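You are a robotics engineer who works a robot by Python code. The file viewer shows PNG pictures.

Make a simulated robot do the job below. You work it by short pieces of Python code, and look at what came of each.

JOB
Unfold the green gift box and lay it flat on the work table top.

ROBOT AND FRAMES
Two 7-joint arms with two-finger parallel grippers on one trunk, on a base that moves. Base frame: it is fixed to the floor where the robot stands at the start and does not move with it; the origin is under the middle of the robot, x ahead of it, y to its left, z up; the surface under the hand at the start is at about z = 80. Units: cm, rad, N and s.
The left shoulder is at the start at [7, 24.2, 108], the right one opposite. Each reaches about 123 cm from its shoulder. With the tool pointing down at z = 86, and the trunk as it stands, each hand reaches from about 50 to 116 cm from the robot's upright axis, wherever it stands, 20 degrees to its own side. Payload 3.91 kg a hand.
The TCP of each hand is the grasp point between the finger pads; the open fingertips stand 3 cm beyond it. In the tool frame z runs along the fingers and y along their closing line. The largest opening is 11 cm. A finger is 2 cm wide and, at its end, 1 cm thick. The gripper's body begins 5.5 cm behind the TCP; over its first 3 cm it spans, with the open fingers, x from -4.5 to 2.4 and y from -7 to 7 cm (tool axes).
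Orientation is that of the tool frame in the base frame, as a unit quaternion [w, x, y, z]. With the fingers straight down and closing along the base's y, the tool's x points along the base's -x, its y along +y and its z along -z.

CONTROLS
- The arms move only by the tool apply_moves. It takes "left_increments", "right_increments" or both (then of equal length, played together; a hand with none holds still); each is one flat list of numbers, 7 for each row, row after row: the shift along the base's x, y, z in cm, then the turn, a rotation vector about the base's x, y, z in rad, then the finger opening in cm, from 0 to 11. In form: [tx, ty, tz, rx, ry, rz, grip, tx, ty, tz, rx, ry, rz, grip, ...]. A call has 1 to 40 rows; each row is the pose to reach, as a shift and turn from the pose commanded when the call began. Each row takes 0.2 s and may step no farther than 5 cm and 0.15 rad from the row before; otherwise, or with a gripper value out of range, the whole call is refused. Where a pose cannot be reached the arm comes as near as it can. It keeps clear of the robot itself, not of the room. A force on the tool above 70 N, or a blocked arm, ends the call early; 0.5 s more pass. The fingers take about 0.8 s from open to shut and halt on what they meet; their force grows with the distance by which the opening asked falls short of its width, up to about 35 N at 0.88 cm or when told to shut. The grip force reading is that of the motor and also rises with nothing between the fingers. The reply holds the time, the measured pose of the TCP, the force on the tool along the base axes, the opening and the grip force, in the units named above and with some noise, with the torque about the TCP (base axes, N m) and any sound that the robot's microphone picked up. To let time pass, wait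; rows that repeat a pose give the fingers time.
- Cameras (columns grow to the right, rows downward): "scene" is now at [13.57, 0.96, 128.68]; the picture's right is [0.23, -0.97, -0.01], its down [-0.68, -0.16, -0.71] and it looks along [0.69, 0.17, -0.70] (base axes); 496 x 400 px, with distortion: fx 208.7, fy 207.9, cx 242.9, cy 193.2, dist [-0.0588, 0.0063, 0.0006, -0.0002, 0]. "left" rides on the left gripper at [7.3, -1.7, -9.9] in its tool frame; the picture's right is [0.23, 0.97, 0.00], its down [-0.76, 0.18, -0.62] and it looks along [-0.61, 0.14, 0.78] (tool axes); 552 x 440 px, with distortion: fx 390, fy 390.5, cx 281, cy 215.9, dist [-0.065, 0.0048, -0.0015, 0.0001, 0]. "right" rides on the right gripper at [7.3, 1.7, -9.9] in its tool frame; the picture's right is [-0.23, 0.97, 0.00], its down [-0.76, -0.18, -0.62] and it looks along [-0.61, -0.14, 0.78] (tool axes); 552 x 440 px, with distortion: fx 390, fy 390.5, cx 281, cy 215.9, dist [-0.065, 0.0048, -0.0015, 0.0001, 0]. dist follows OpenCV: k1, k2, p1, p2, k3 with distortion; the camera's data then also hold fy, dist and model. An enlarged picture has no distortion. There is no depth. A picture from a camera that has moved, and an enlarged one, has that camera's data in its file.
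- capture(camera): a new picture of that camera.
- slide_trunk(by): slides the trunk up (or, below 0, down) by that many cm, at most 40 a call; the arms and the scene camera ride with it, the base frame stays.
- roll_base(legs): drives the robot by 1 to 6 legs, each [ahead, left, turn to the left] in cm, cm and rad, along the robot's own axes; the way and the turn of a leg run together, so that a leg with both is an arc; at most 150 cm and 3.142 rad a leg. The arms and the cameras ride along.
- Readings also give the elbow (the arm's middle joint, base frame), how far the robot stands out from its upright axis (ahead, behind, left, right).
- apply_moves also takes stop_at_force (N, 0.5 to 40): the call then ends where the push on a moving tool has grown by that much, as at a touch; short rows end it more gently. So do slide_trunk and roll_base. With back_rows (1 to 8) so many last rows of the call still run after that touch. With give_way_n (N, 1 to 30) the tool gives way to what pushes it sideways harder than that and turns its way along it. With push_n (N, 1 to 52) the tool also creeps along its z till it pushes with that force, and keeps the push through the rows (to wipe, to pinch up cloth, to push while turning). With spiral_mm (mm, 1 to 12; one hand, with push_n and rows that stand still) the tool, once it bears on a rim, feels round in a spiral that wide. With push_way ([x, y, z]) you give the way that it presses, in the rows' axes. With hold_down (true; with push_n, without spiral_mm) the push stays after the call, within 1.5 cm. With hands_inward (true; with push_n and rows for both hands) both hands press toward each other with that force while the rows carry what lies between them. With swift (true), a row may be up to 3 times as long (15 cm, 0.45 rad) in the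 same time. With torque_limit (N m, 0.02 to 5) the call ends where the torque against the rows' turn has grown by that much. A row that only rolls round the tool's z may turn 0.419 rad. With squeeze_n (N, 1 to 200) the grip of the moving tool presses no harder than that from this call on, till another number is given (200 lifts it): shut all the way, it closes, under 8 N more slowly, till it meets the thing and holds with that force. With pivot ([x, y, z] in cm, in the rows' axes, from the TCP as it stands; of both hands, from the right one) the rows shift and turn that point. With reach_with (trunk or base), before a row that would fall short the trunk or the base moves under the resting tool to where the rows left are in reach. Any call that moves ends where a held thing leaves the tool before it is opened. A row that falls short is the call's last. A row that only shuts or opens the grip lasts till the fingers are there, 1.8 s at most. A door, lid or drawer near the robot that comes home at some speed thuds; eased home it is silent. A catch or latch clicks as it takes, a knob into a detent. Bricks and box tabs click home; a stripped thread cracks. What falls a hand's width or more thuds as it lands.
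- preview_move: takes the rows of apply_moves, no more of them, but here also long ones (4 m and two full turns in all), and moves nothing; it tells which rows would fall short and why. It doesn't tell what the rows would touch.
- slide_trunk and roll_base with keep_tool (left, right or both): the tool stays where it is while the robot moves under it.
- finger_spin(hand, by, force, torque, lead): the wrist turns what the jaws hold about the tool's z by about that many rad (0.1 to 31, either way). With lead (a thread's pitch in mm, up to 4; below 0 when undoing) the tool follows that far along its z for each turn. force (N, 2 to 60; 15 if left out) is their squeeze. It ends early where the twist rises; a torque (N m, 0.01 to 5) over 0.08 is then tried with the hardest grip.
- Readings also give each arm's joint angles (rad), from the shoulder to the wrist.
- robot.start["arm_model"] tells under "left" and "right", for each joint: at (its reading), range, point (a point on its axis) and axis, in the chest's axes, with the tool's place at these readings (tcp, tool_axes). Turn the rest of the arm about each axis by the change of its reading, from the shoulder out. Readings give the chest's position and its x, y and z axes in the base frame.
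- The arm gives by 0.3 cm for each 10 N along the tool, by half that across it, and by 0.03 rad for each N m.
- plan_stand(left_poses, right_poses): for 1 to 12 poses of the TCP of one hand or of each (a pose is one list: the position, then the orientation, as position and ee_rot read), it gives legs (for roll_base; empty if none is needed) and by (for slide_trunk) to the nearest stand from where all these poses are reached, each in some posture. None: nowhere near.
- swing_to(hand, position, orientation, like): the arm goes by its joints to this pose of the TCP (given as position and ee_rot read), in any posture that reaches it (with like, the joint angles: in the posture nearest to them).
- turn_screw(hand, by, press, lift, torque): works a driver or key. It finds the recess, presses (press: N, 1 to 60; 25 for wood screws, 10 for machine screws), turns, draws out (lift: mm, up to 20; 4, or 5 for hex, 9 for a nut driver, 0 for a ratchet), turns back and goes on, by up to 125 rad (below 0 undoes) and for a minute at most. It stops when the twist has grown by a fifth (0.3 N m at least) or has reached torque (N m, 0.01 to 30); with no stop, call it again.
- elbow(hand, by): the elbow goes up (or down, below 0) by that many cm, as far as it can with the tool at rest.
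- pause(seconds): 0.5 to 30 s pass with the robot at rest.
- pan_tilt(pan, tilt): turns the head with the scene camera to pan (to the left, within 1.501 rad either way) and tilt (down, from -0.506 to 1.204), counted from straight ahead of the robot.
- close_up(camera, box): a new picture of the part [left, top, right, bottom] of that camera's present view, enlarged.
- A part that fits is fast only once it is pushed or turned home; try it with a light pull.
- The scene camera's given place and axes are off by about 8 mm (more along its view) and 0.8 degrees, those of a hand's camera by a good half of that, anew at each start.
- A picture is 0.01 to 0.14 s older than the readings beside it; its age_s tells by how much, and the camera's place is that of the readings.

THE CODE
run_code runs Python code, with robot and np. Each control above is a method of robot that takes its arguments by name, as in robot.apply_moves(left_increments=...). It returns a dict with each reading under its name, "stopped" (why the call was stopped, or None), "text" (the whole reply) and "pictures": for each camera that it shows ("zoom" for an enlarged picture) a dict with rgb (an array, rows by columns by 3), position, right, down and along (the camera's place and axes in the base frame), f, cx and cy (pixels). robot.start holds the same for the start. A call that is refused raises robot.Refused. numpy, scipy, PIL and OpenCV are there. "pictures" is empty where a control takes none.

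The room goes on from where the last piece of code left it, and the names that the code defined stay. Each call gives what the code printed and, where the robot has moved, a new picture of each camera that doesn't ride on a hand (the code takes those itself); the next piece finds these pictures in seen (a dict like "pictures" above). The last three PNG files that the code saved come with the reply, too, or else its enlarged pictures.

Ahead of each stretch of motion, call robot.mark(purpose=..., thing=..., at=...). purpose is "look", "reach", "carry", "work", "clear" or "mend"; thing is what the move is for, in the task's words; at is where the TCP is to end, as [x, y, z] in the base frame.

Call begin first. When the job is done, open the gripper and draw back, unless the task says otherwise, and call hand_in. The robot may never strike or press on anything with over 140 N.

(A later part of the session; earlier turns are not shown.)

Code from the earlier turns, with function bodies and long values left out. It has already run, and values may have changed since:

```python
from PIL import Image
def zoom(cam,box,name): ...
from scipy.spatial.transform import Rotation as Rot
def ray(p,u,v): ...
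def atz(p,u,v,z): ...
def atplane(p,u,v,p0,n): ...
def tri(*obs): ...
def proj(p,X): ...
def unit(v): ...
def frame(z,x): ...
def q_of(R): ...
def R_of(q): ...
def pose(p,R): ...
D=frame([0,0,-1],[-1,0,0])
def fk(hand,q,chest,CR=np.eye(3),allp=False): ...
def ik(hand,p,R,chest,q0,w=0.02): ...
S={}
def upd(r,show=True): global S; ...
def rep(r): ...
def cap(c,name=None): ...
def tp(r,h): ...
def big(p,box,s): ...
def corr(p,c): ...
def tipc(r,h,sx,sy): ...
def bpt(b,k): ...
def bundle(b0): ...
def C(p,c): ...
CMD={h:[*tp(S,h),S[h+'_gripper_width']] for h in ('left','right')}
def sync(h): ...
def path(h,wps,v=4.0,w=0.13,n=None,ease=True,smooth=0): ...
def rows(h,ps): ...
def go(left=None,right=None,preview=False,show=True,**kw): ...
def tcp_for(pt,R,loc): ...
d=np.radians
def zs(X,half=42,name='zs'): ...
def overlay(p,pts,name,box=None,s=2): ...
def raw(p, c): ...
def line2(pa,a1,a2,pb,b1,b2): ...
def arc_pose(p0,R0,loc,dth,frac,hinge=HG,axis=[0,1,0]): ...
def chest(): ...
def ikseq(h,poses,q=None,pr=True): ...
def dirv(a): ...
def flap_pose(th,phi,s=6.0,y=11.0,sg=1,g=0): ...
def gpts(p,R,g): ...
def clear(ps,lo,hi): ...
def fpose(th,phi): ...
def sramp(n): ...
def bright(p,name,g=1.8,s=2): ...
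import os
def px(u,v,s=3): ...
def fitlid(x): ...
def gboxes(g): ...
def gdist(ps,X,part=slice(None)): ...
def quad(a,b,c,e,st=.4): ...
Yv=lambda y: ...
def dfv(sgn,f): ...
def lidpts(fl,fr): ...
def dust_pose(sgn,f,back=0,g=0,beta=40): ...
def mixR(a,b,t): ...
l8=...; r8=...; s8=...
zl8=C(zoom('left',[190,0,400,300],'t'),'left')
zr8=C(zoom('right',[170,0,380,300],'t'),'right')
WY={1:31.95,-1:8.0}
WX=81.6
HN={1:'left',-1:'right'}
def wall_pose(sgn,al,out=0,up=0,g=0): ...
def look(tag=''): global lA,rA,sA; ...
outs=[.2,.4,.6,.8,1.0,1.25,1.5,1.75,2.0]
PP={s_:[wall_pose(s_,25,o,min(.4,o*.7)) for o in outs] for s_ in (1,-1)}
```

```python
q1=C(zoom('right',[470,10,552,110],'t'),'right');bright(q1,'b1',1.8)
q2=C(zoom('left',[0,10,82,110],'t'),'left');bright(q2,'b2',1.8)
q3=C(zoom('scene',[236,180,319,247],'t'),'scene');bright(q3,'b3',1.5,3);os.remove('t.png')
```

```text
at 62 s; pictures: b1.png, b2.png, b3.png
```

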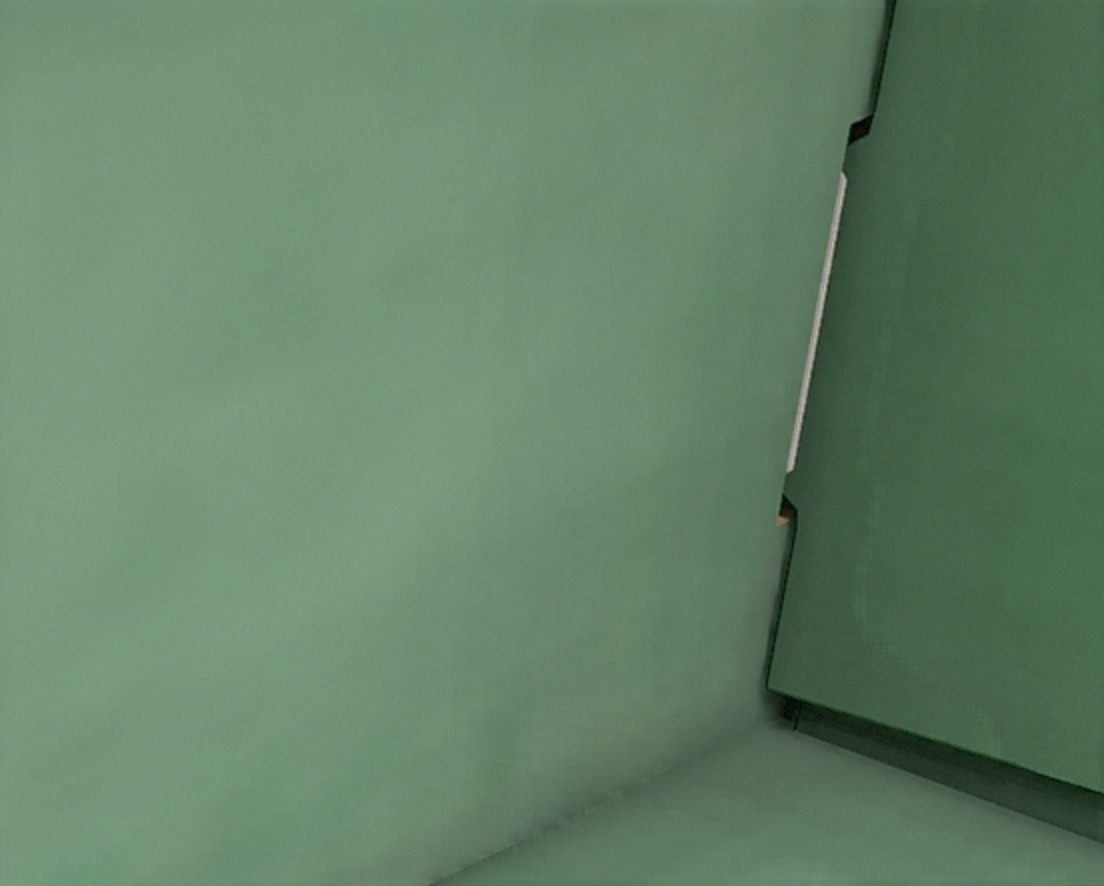

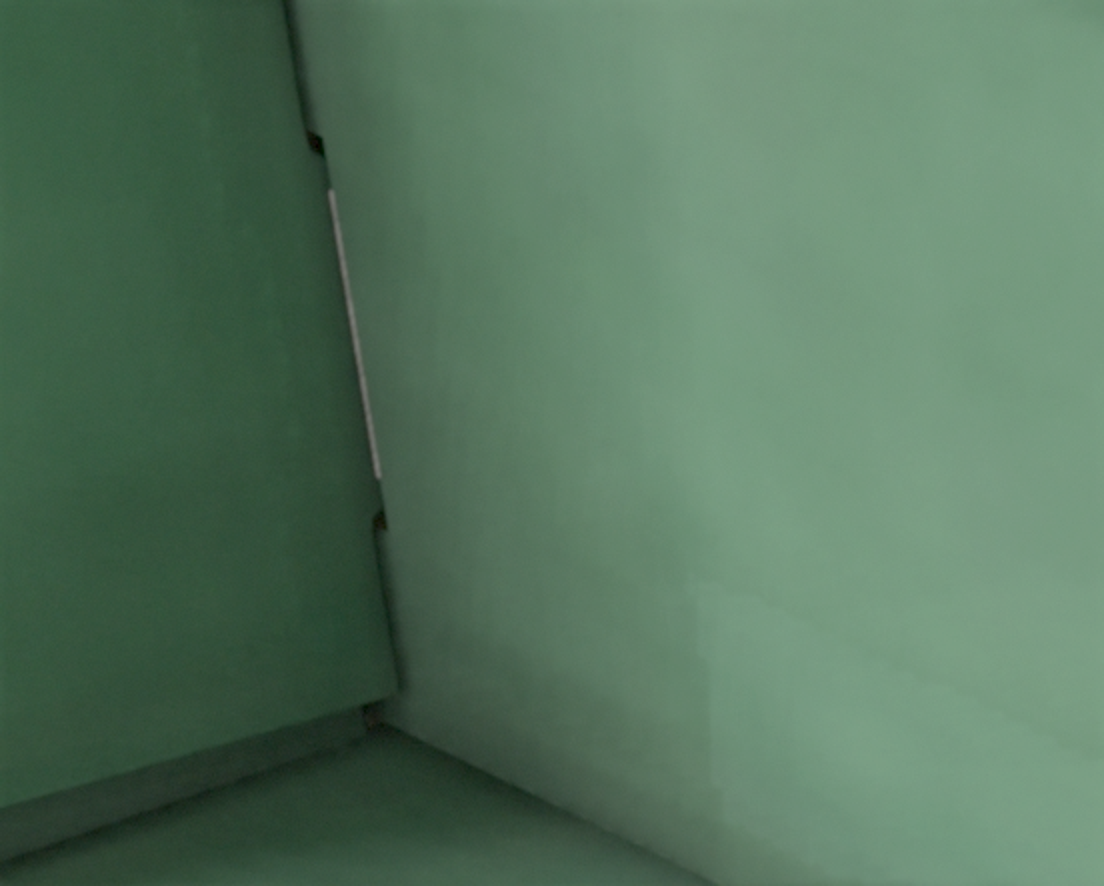

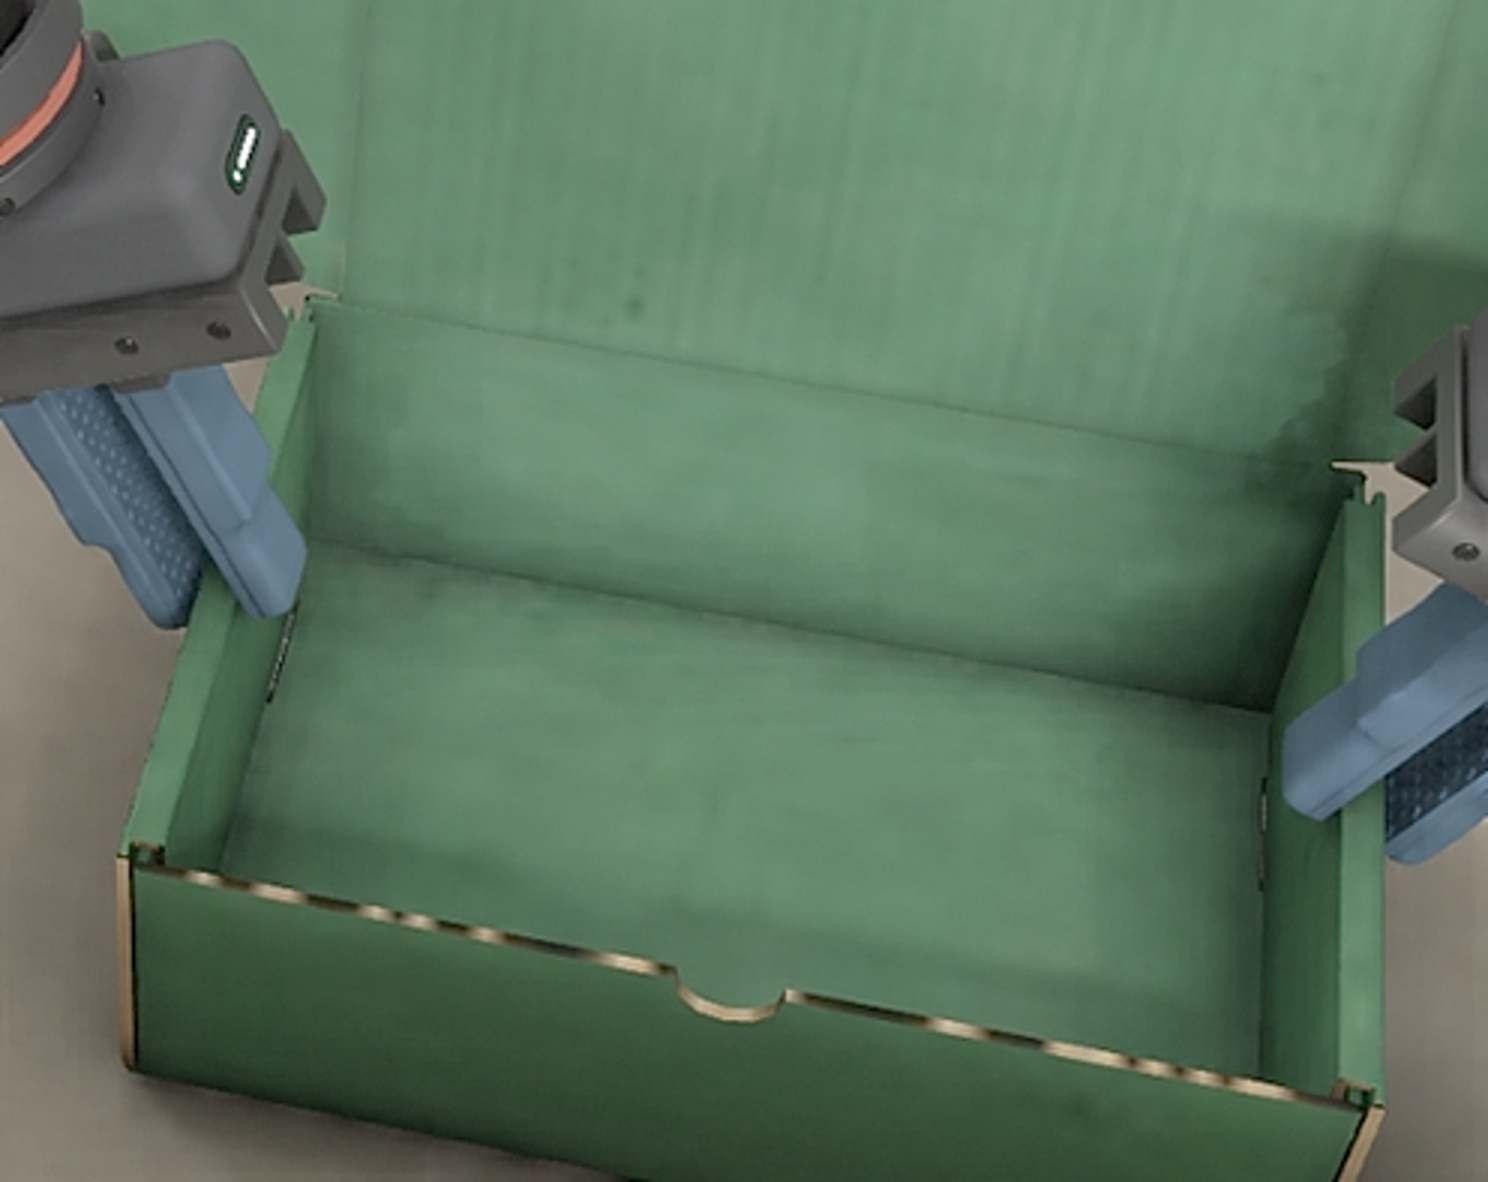

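```python
E={s_:tipc(S,HN[s_],0,s_) for s_ in (1,-1)};print(E)
def wall2(sgn,al,out=0,up=0,g=0):
    R=Rot.from_rotvec([-sgn*d(al),0,0])*D
    w=0.8+0.97*np.sin(d(al))
    return [E[sgn]+[0,sgn*out,up]-R.apply([0,sgn*w/2,3]),R,g]
robot.mark(purpose="work",thing="roll the side walls' tops outward to free the tabs",at=list(wall2(1,45)[0]))
PP={s_:[wall2(s_,25.5+19.5*t,.1*t,.15*t) for t in sramp(6)] for s_ in (1,-1)}
go(PP[1],PP[-1])
look()
```

```text
{1: array([81.51, 32.45, 86.72]), -1: array([81.48,  7.44, 86.93])}
t 64.2 stopped None
left [81.52 34.13 89.71] z [ 0.   -0.7  -0.71] F [-1.2, 1.3, 4.8] T [0.01, 0.07, -0.01] w 1.08 gf 20.6 q [ 0.77  0.96 -1.09  2.    1.64 -0.96  0.75] el [ 49.51  86.34 105.07]
right [81.58  5.58 89.96] z [ 0.    0.71 -0.71] F [-3.6, -5.8, 9.3] T [0.05, 0.14, 0.15] w 0.02 gf 27.2 q [ 1.13  0.99 -1.52  2.01 -1.39  0.75 -2.37] el [ 54.43 -47.57 114.19]
at 64 s; pictures: scene, lA.png, rA.png, zs.png
```

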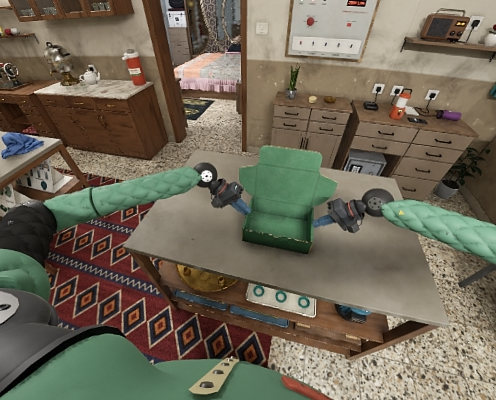

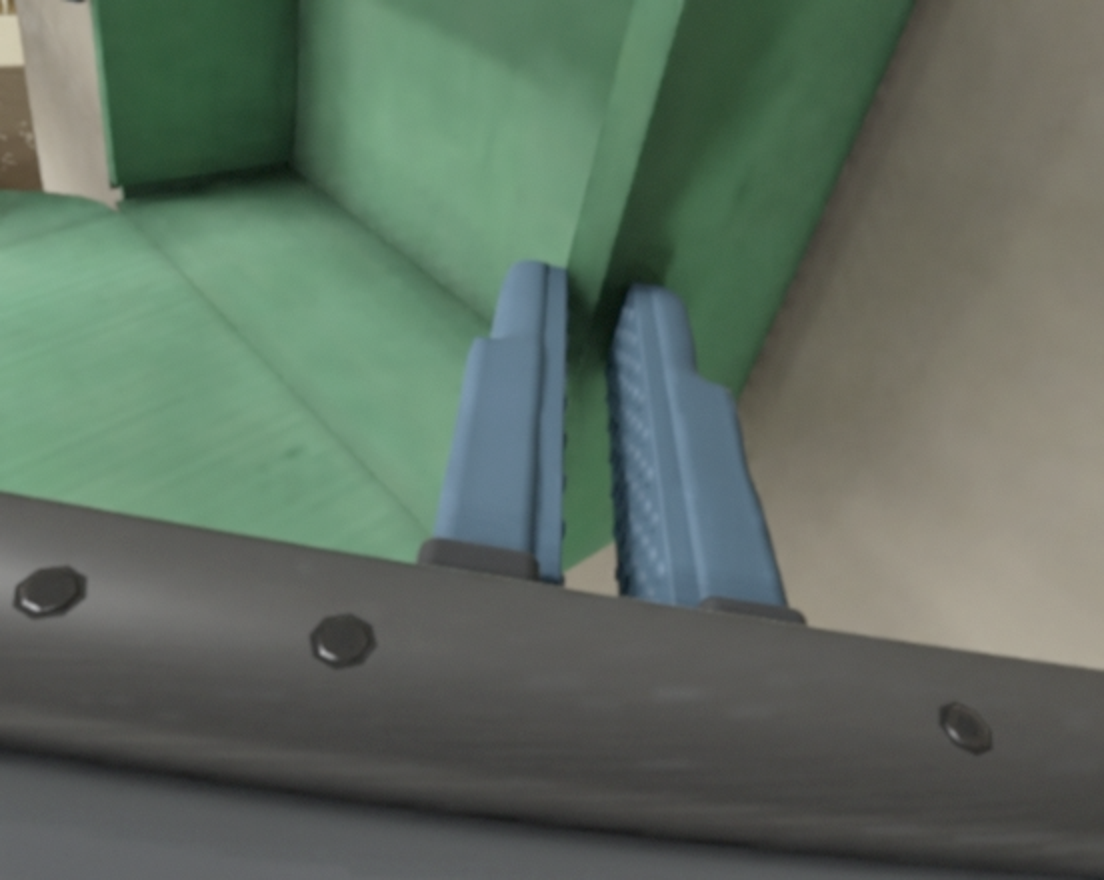

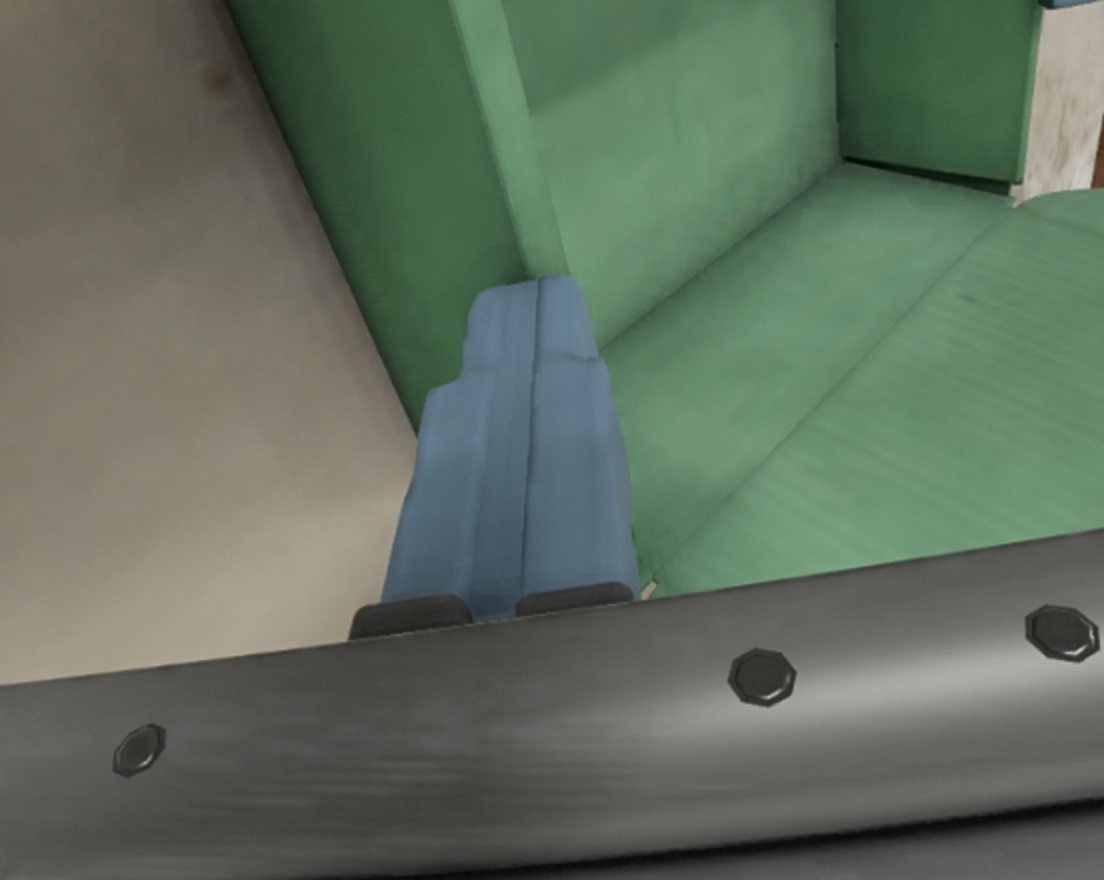

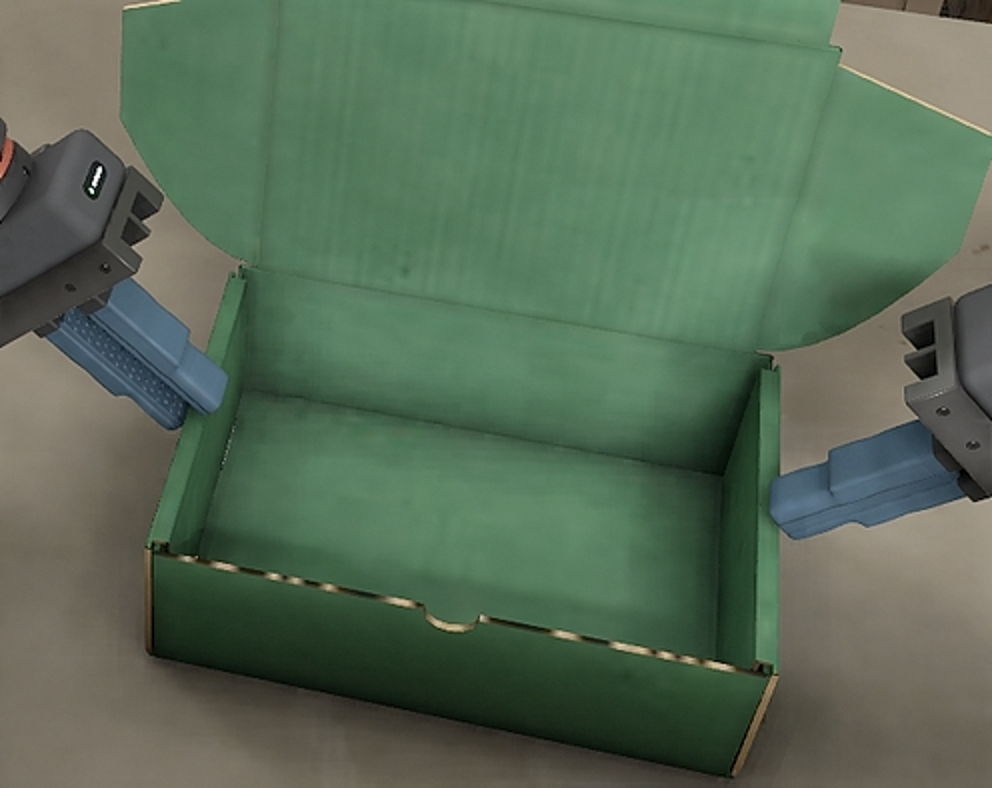

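```python
q1=C(zoom('right',[400,0,552,120],'t'),'right');bright(q1,'b1',1.8)
q2=C(zoom('left',[20,0,172,120],'t'),'left');bright(q2,'b2',1.8)
q3=C(zoom('scene',[236,180,319,247],'t'),'scene');os.remove('t.png')
im=Image.new('RGB',(1400,1400))
q3b=dict(q3);q3b['rgb']=(255*(q3['rgb']/255.)**(1/1.5)).astype(np.uint8)
for i,bx in enumerate([(70,70,140,140),(415,130,485,200),(25,255,95,325),(410,324,480,394)]): im.paste(big(q3b,bx,10),(700*(i%2),700*(i//2)))
im.save('b3.png')
```

```text
at 64 s; pictures: b1.png, b2.png, b3.png
```

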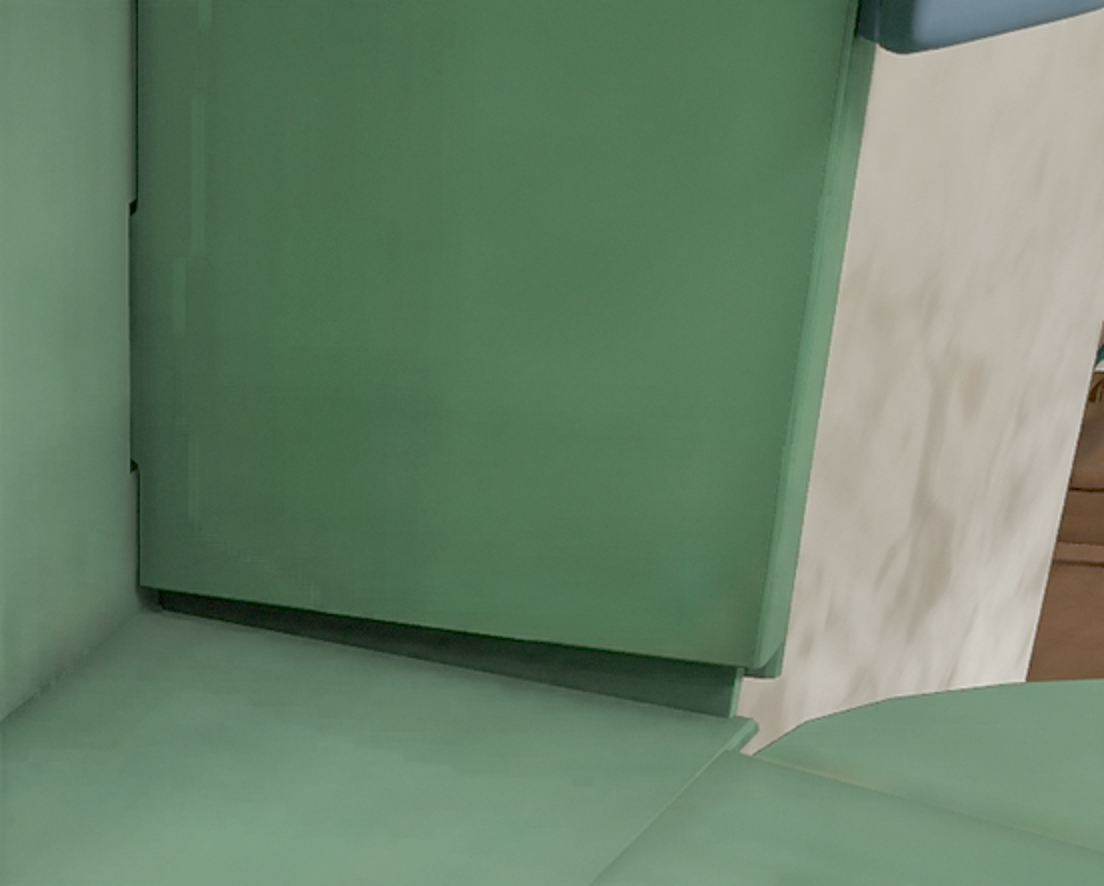

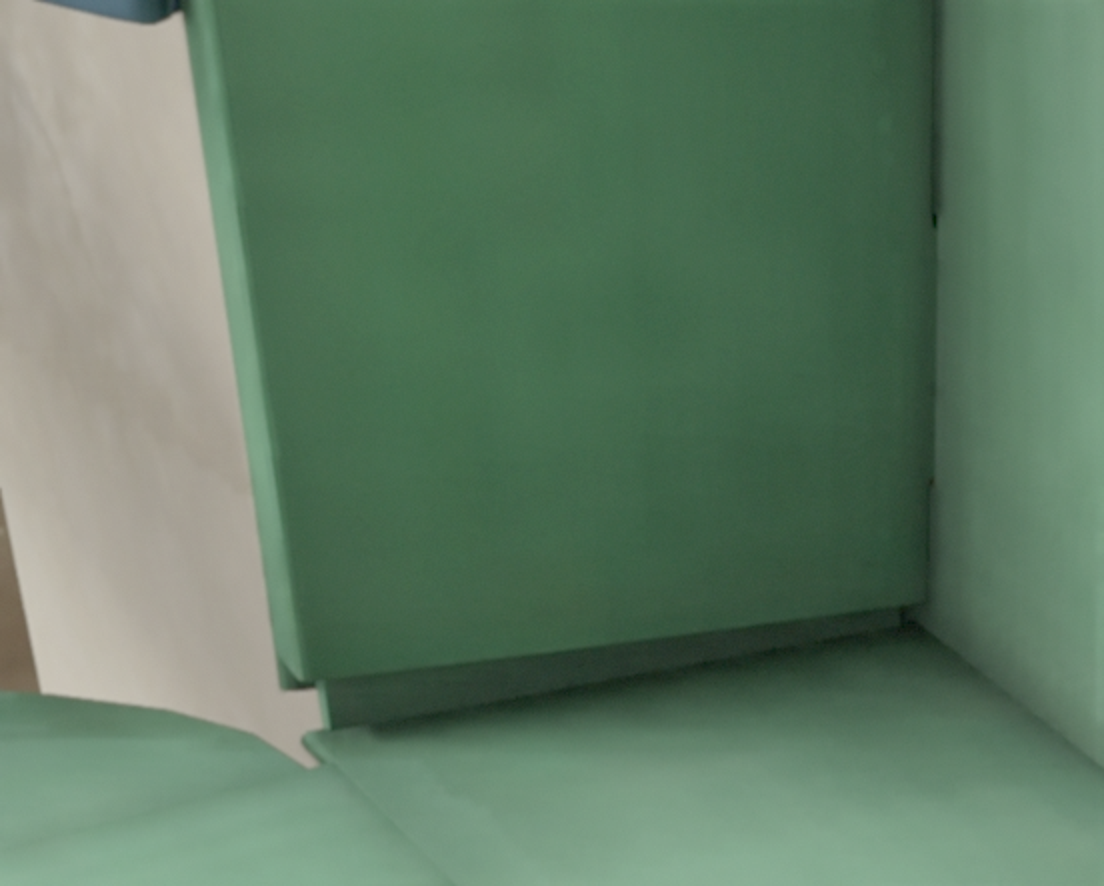

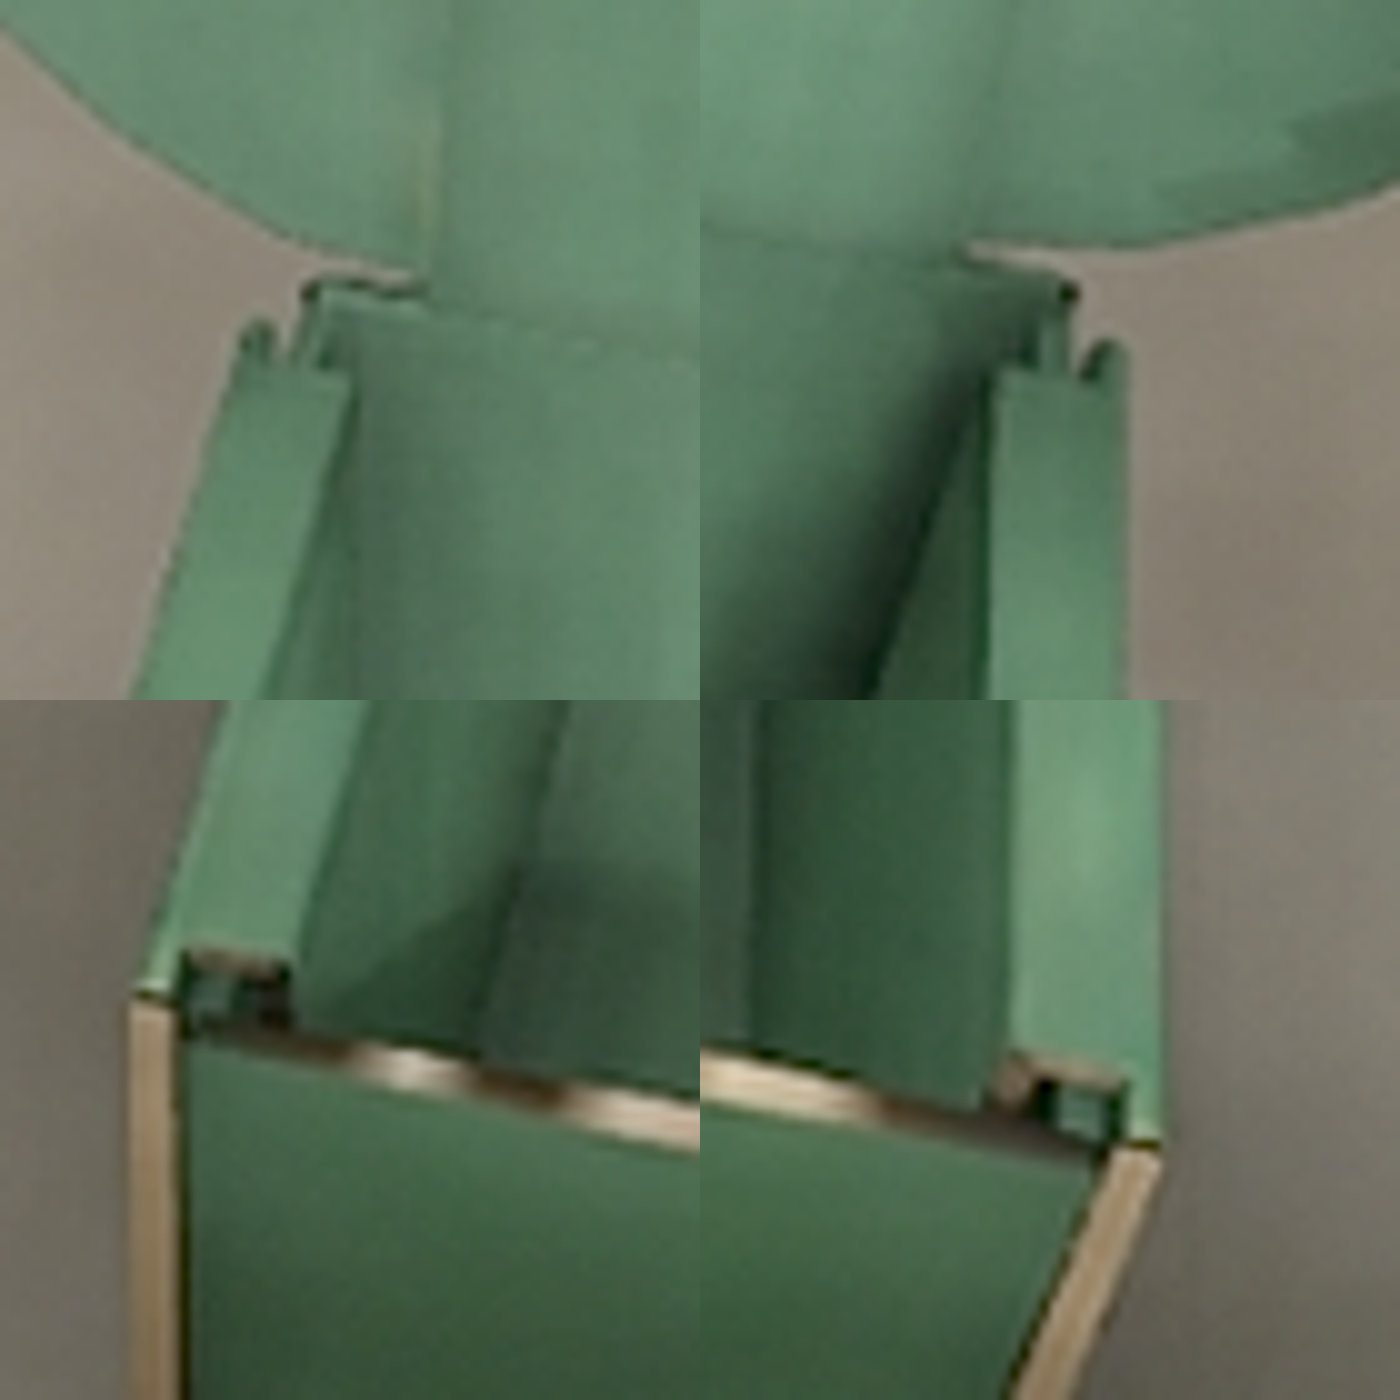

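```python
WY={1:32.03,-1:8.08}
def wall3(sgn,al,t=2.0,out=0,up=0,g=0):
    R=Rot.from_rotvec([-sgn*d(al),0,0])*D
    Ept=np.array([WX,WY[sgn]+sgn*(.44+out),87.85-t+up])
    w=0.88+t*max(0,np.sin(d(al)))
    return [Ept-R.apply([0,sgn*w/2,3]),R,g]
robot.mark(purpose="mend",thing="side walls, take them again deeper",at=list(wall3(1,0)[0]))
pl0,Rl0,_=CMD['left'];pr0,Rr0,_=CMD['right']
def hov(sgn,al,up,g):
    R=Rot.from_rotvec([-sgn*d(al),0,0])*D
    return [np.array([WX,WY[sgn],87.85+up])-R.apply([0,0,3]),R,g]
PL=[[pl0+[0,0,.2],Rl0,3]]+path('left',[hov(1,37,.3,3),hov(1,15,0,3),wall3(1,0,g=2.5)],n=8,ease=False)
PR=[[pr0+[0,-.4,1.2],Rr0,2]]+path('right',[hov(-1,37,1.6,3),hov(-1,15,.8,3),wall3(-1,0,g=2.5)],n=8,ease=False)
PR[1][0]=PR[1][0]+[0,0,.6]
for P_ in (PL,PR):
    for p in P_[1:-1]: p[2]=3
def wallpts(sgn): return np.vstack([quad([76,WY[sgn]+o,84],[87,WY[sgn]+o,84],[87,WY[sgn]+o,87.85],[76,WY[sgn]+o,87.85],.2) for o in (-.44,0,.44)])
print(gdist(PL,wallpts(1)),gdist(PR,wallpts(-1)))
go(PL,PR)
look()
for uv_ in []: pass
```

```text
[0.6, 0.7, 0.8, 0.9, 0.9, 1.0, 1.0, 0.9, 0.8] [0.9, 1.0, 1.0, 1.0, 1.0, 1.1, 1.0, 1.0, 0.8]
t 67.5 stopped None
left [81.68 32.1  89.02] z [ 0.01  0.   -1.  ] F [0.0, 0.3, 0.2] T [0.01, 0.02, -0.02] w 2.48 gf 0.0 q [ 1.06  0.75 -1.37  2.02  1.17 -1.58  1.22] el [ 61.28  78.45 108.61]
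right [81.69  8.1  88.72] z [ 0. -0. -1.] F [-0.4, 0.3, 0.5] T [-0.02, 0.01, -0.04] w 2.51 gf 0.1 q [ 1.38  0.72 -1.76  2.01 -1.84  1.36 -1.8 ] el [ 66.96 -37.25 119.46]
at 68 s; pictures: scene, lA.png, rA.png, zs.png
```

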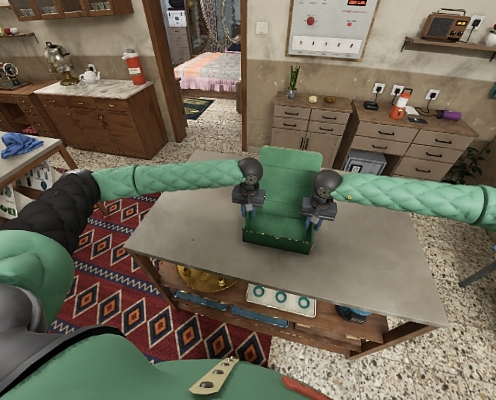

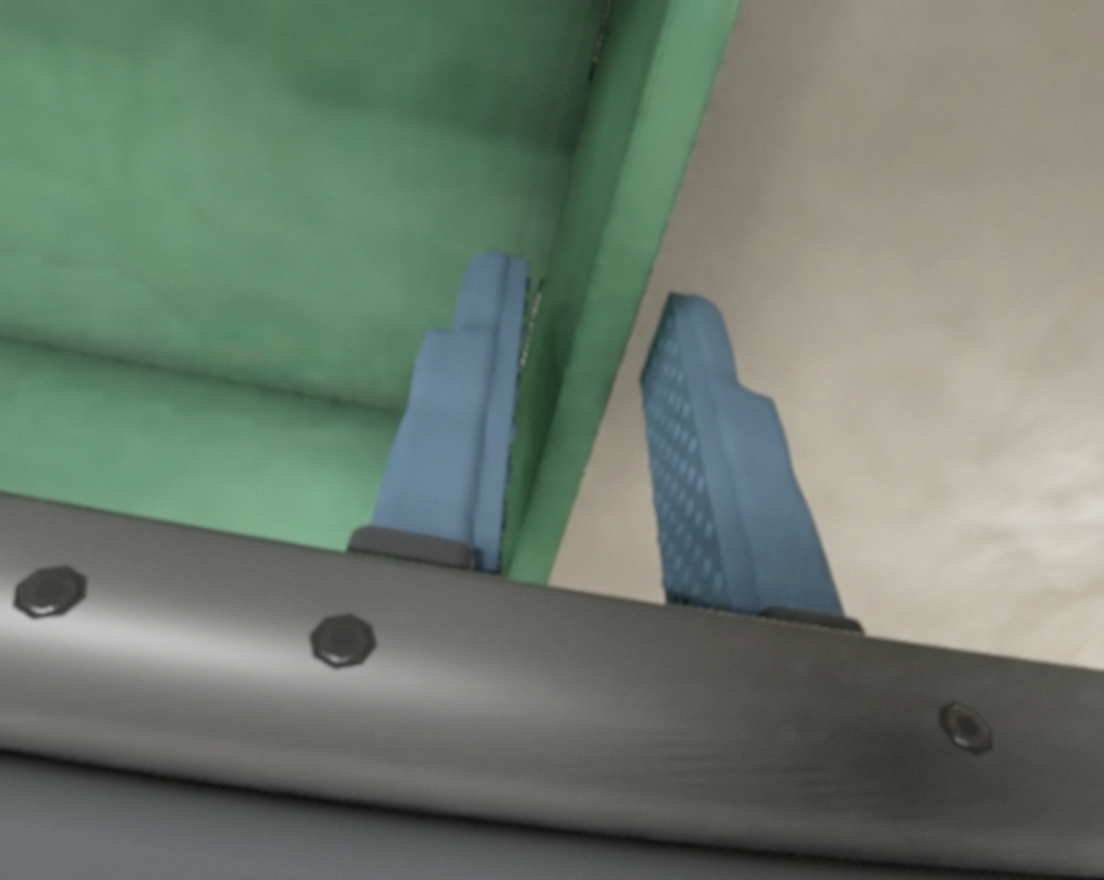

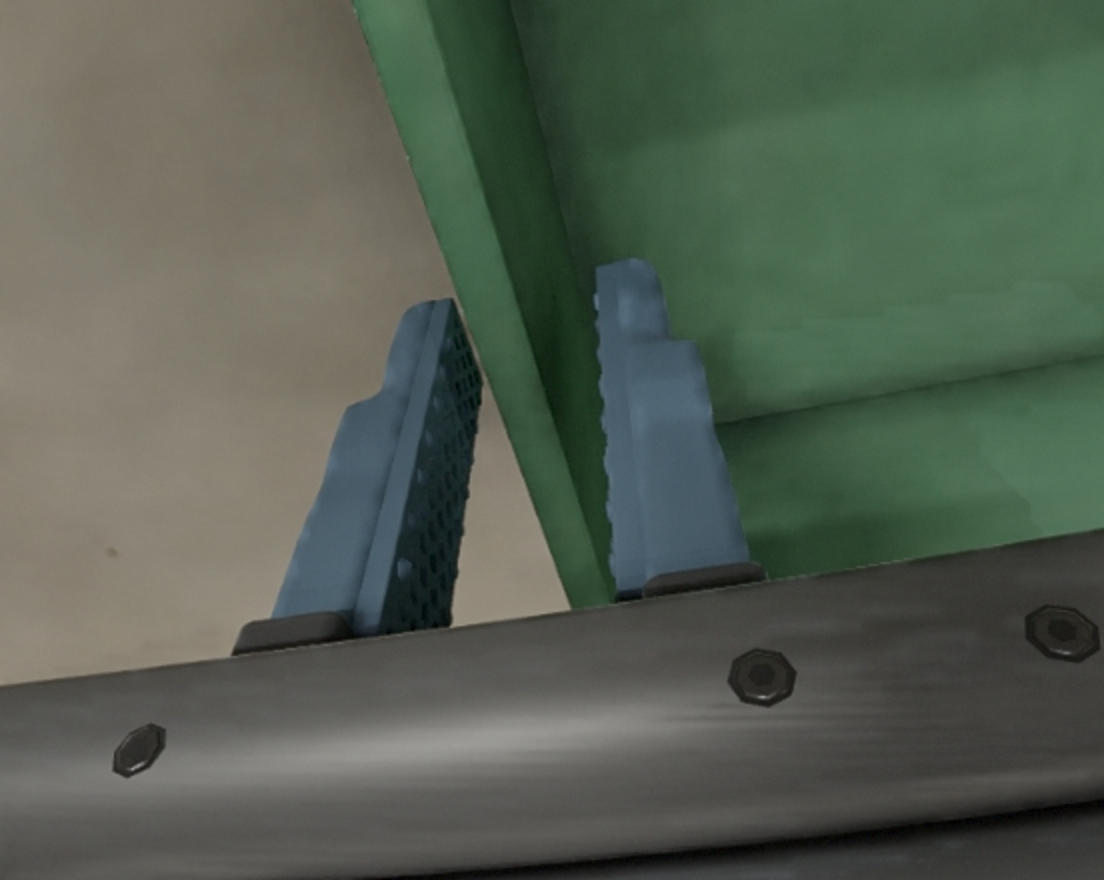

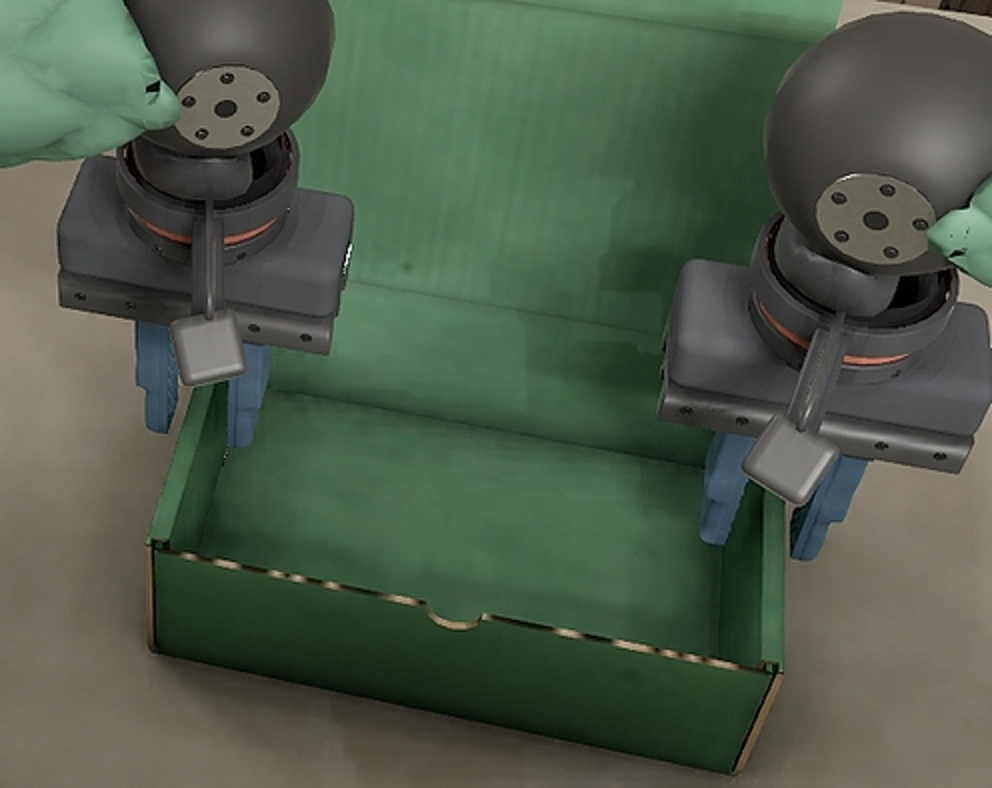

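```python
PP={s_:[wall3(s_,0)] for s_ in (1,-1)}
go(PP[1],PP[-1],squeeze_n=200)
robot.mark(purpose="work",thing="roll the side walls' tops outward to free the tabs",at=list(wall3(1,35)[0]))
PP={s_:[wall3(s_,35*t,out=.15*t,up=.35*min(1,2*t)) for t in sramp(10)] for s_ in (1,-1)}
go(PP[1],PP[-1])
look()
```

```text
t 68.3 stopped None
left [81.68 31.96 88.97] z [ 0.01  0.   -1.  ] F [0.1, 2.6, -0.9] T [0.03, -0.13, 0.03] w 0.87 gf 35.0 q [ 1.06  0.75 -1.37  2.02  1.17 -1.58  1.22] el [ 61.28  78.45 108.61]
right [81.64  8.06 88.7 ] z [ 0. -0. -1.] F [0.4, -1.7, -0.2] T [-0.06, 0.06, 0.0] w 0.84 gf 35.5 q [ 1.38  0.72 -1.76  2.01 -1.85  1.36 -1.8 ] el [ 66.96 -37.25 119.46]
t 70.7 stopped None
left [81.61 33.32 89.39] z [ 0.   -0.56 -0.83] F [0.7, -3.8, 0.4] T [0.6, 0.09, 0.0] w 1.75 gf 35.4 q [ 0.86  0.92 -1.17  2.02  1.47 -1.07  0.92] el [ 52.24  85.3  106.3 ]
right [81.67  6.66 89.13] z [ 0.    0.55 -0.83] F [-0.6, 3.7, -1.0] T [-0.83, -0.02, 0.17] w 1.88 gf 35.0 q [ 1.22  0.93 -1.61  2.03 -1.6   0.87 -2.14] el [ 57.87 -45.63 116.12]
at 71 s; pictures: scene, lA.png, rA.png, zs.png
```

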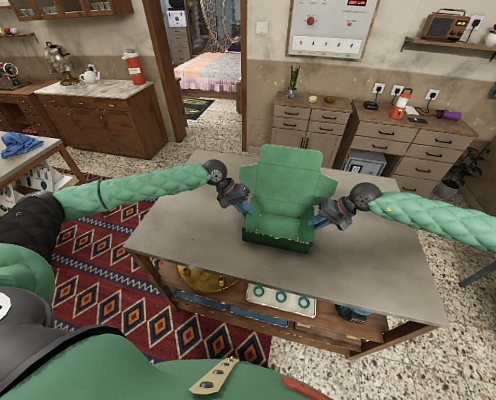

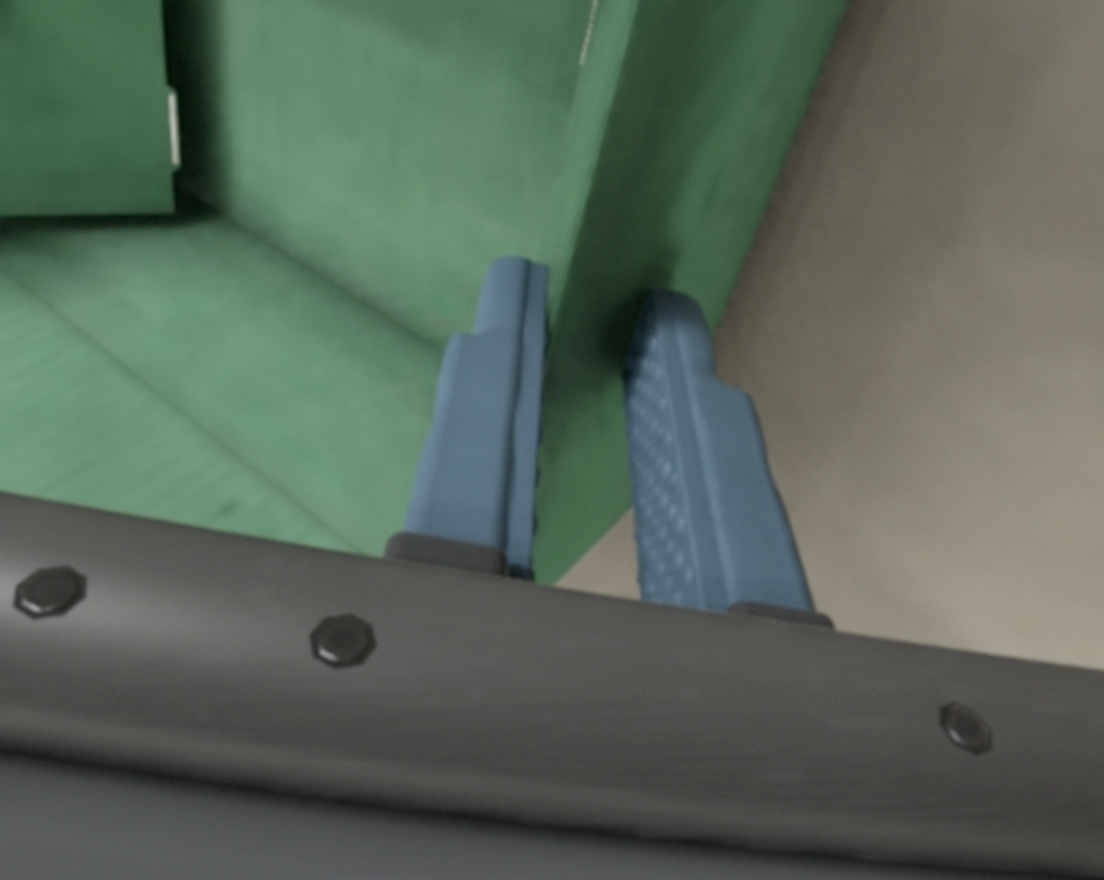

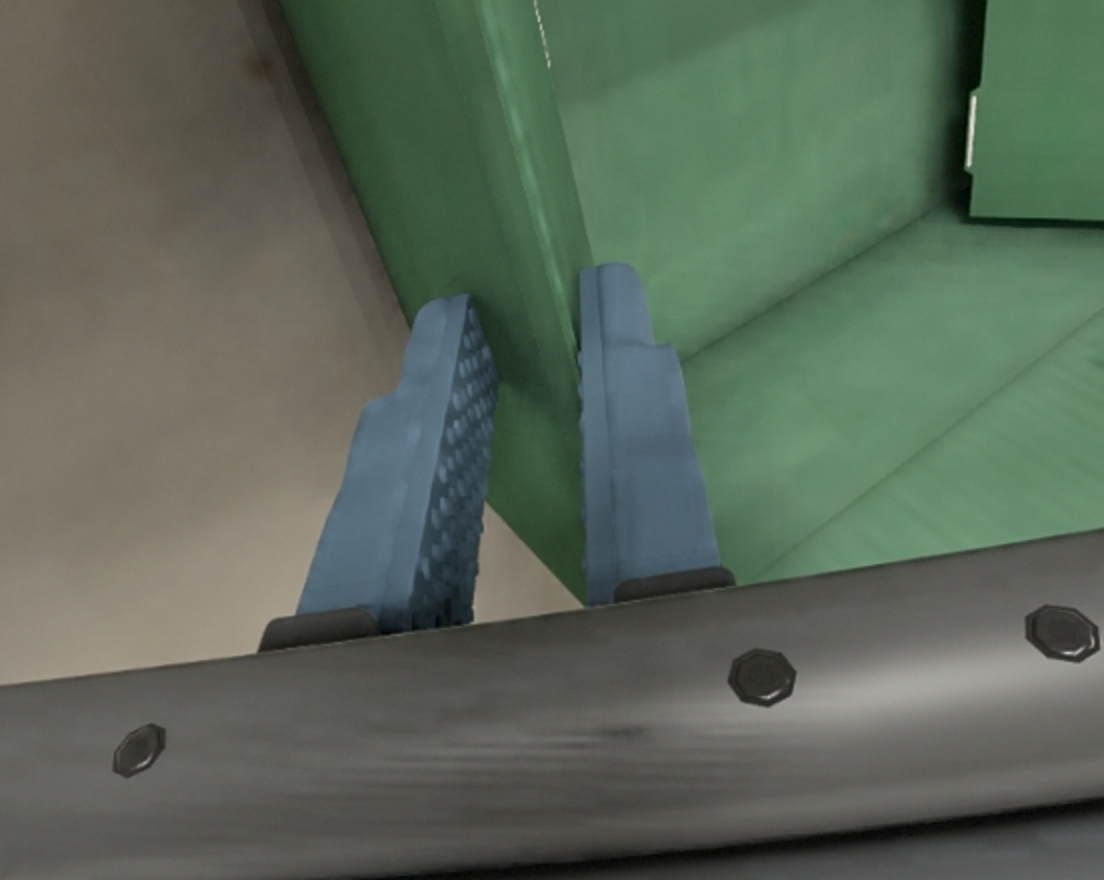

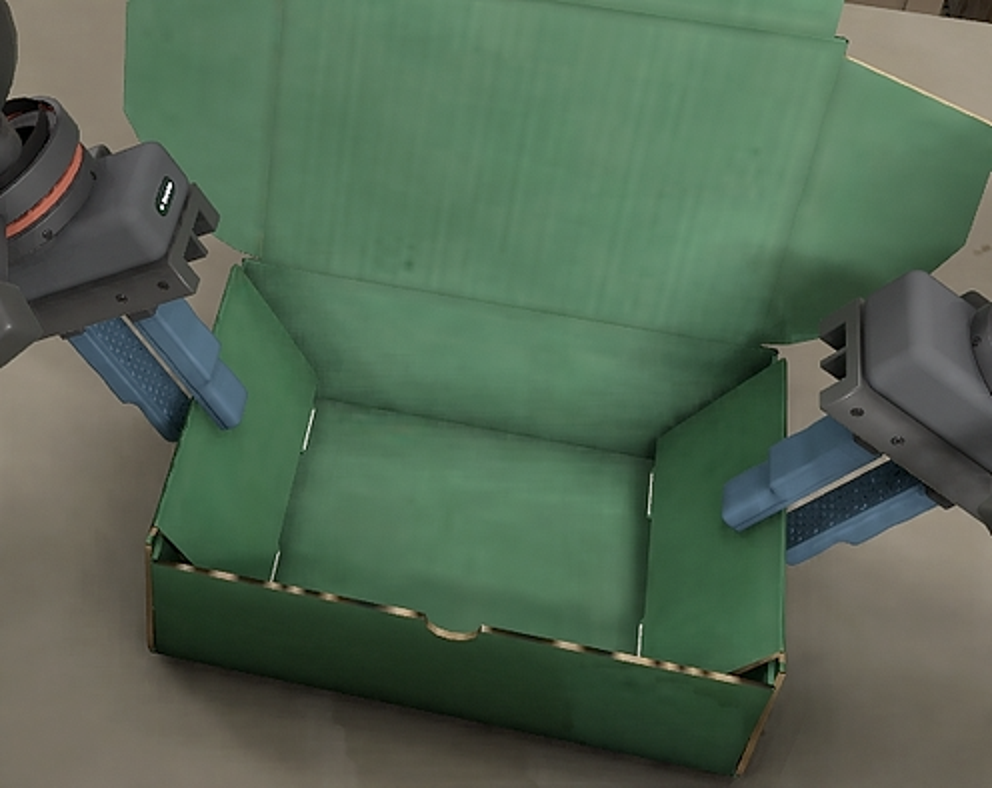

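```python
q3=C(zoom('scene',[236,180,319,247],'t'),'scene');os.remove('t.png');bright(q3,'b3',1.5,3)
for s_ in (1,-1): print(tipc(S,HN[s_],0,s_),tipc(S,HN[s_],0,-s_))
print('L edge rear',tri((sA,316/2,397/2),(rA,971/2,218/2)))
print('R edge rear',tri((sA,657/2,437/2),(lA,174/2,213/2)))
for uv in [(158,527),(150,545),(783,653),(783,675),(153,652),(738,775)]: print(uv,atplane(sA,uv[0]/2,uv[1]/2,[74.0 if uv[1] in (527,653) else 73.62,0,0],[1,0,0]))
```

```text
[81.62 32.37 86.41] [81.62 30.92 87.39]
[81.68  7.53 86.11] [81.69  9.1  87.15]
L edge rear (array([88.44, 27.94, 82.36]), [0.5, 0.5])
R edge rear (array([88.93, 12.2 , 82.61]), [0.0, 0.0])
(158, 527) [74.   32.13 88.85]
(150, 545) [73.62 32.38 88.07]
(783, 653) [74.    7.84 88.8 ]
(783, 675) [73.62  7.65 87.95]
(153, 652) [73.62 32.32 80.34]
(738, 775) [73.62  7.75 80.47]
at 71 s; pictures: b3.png
```

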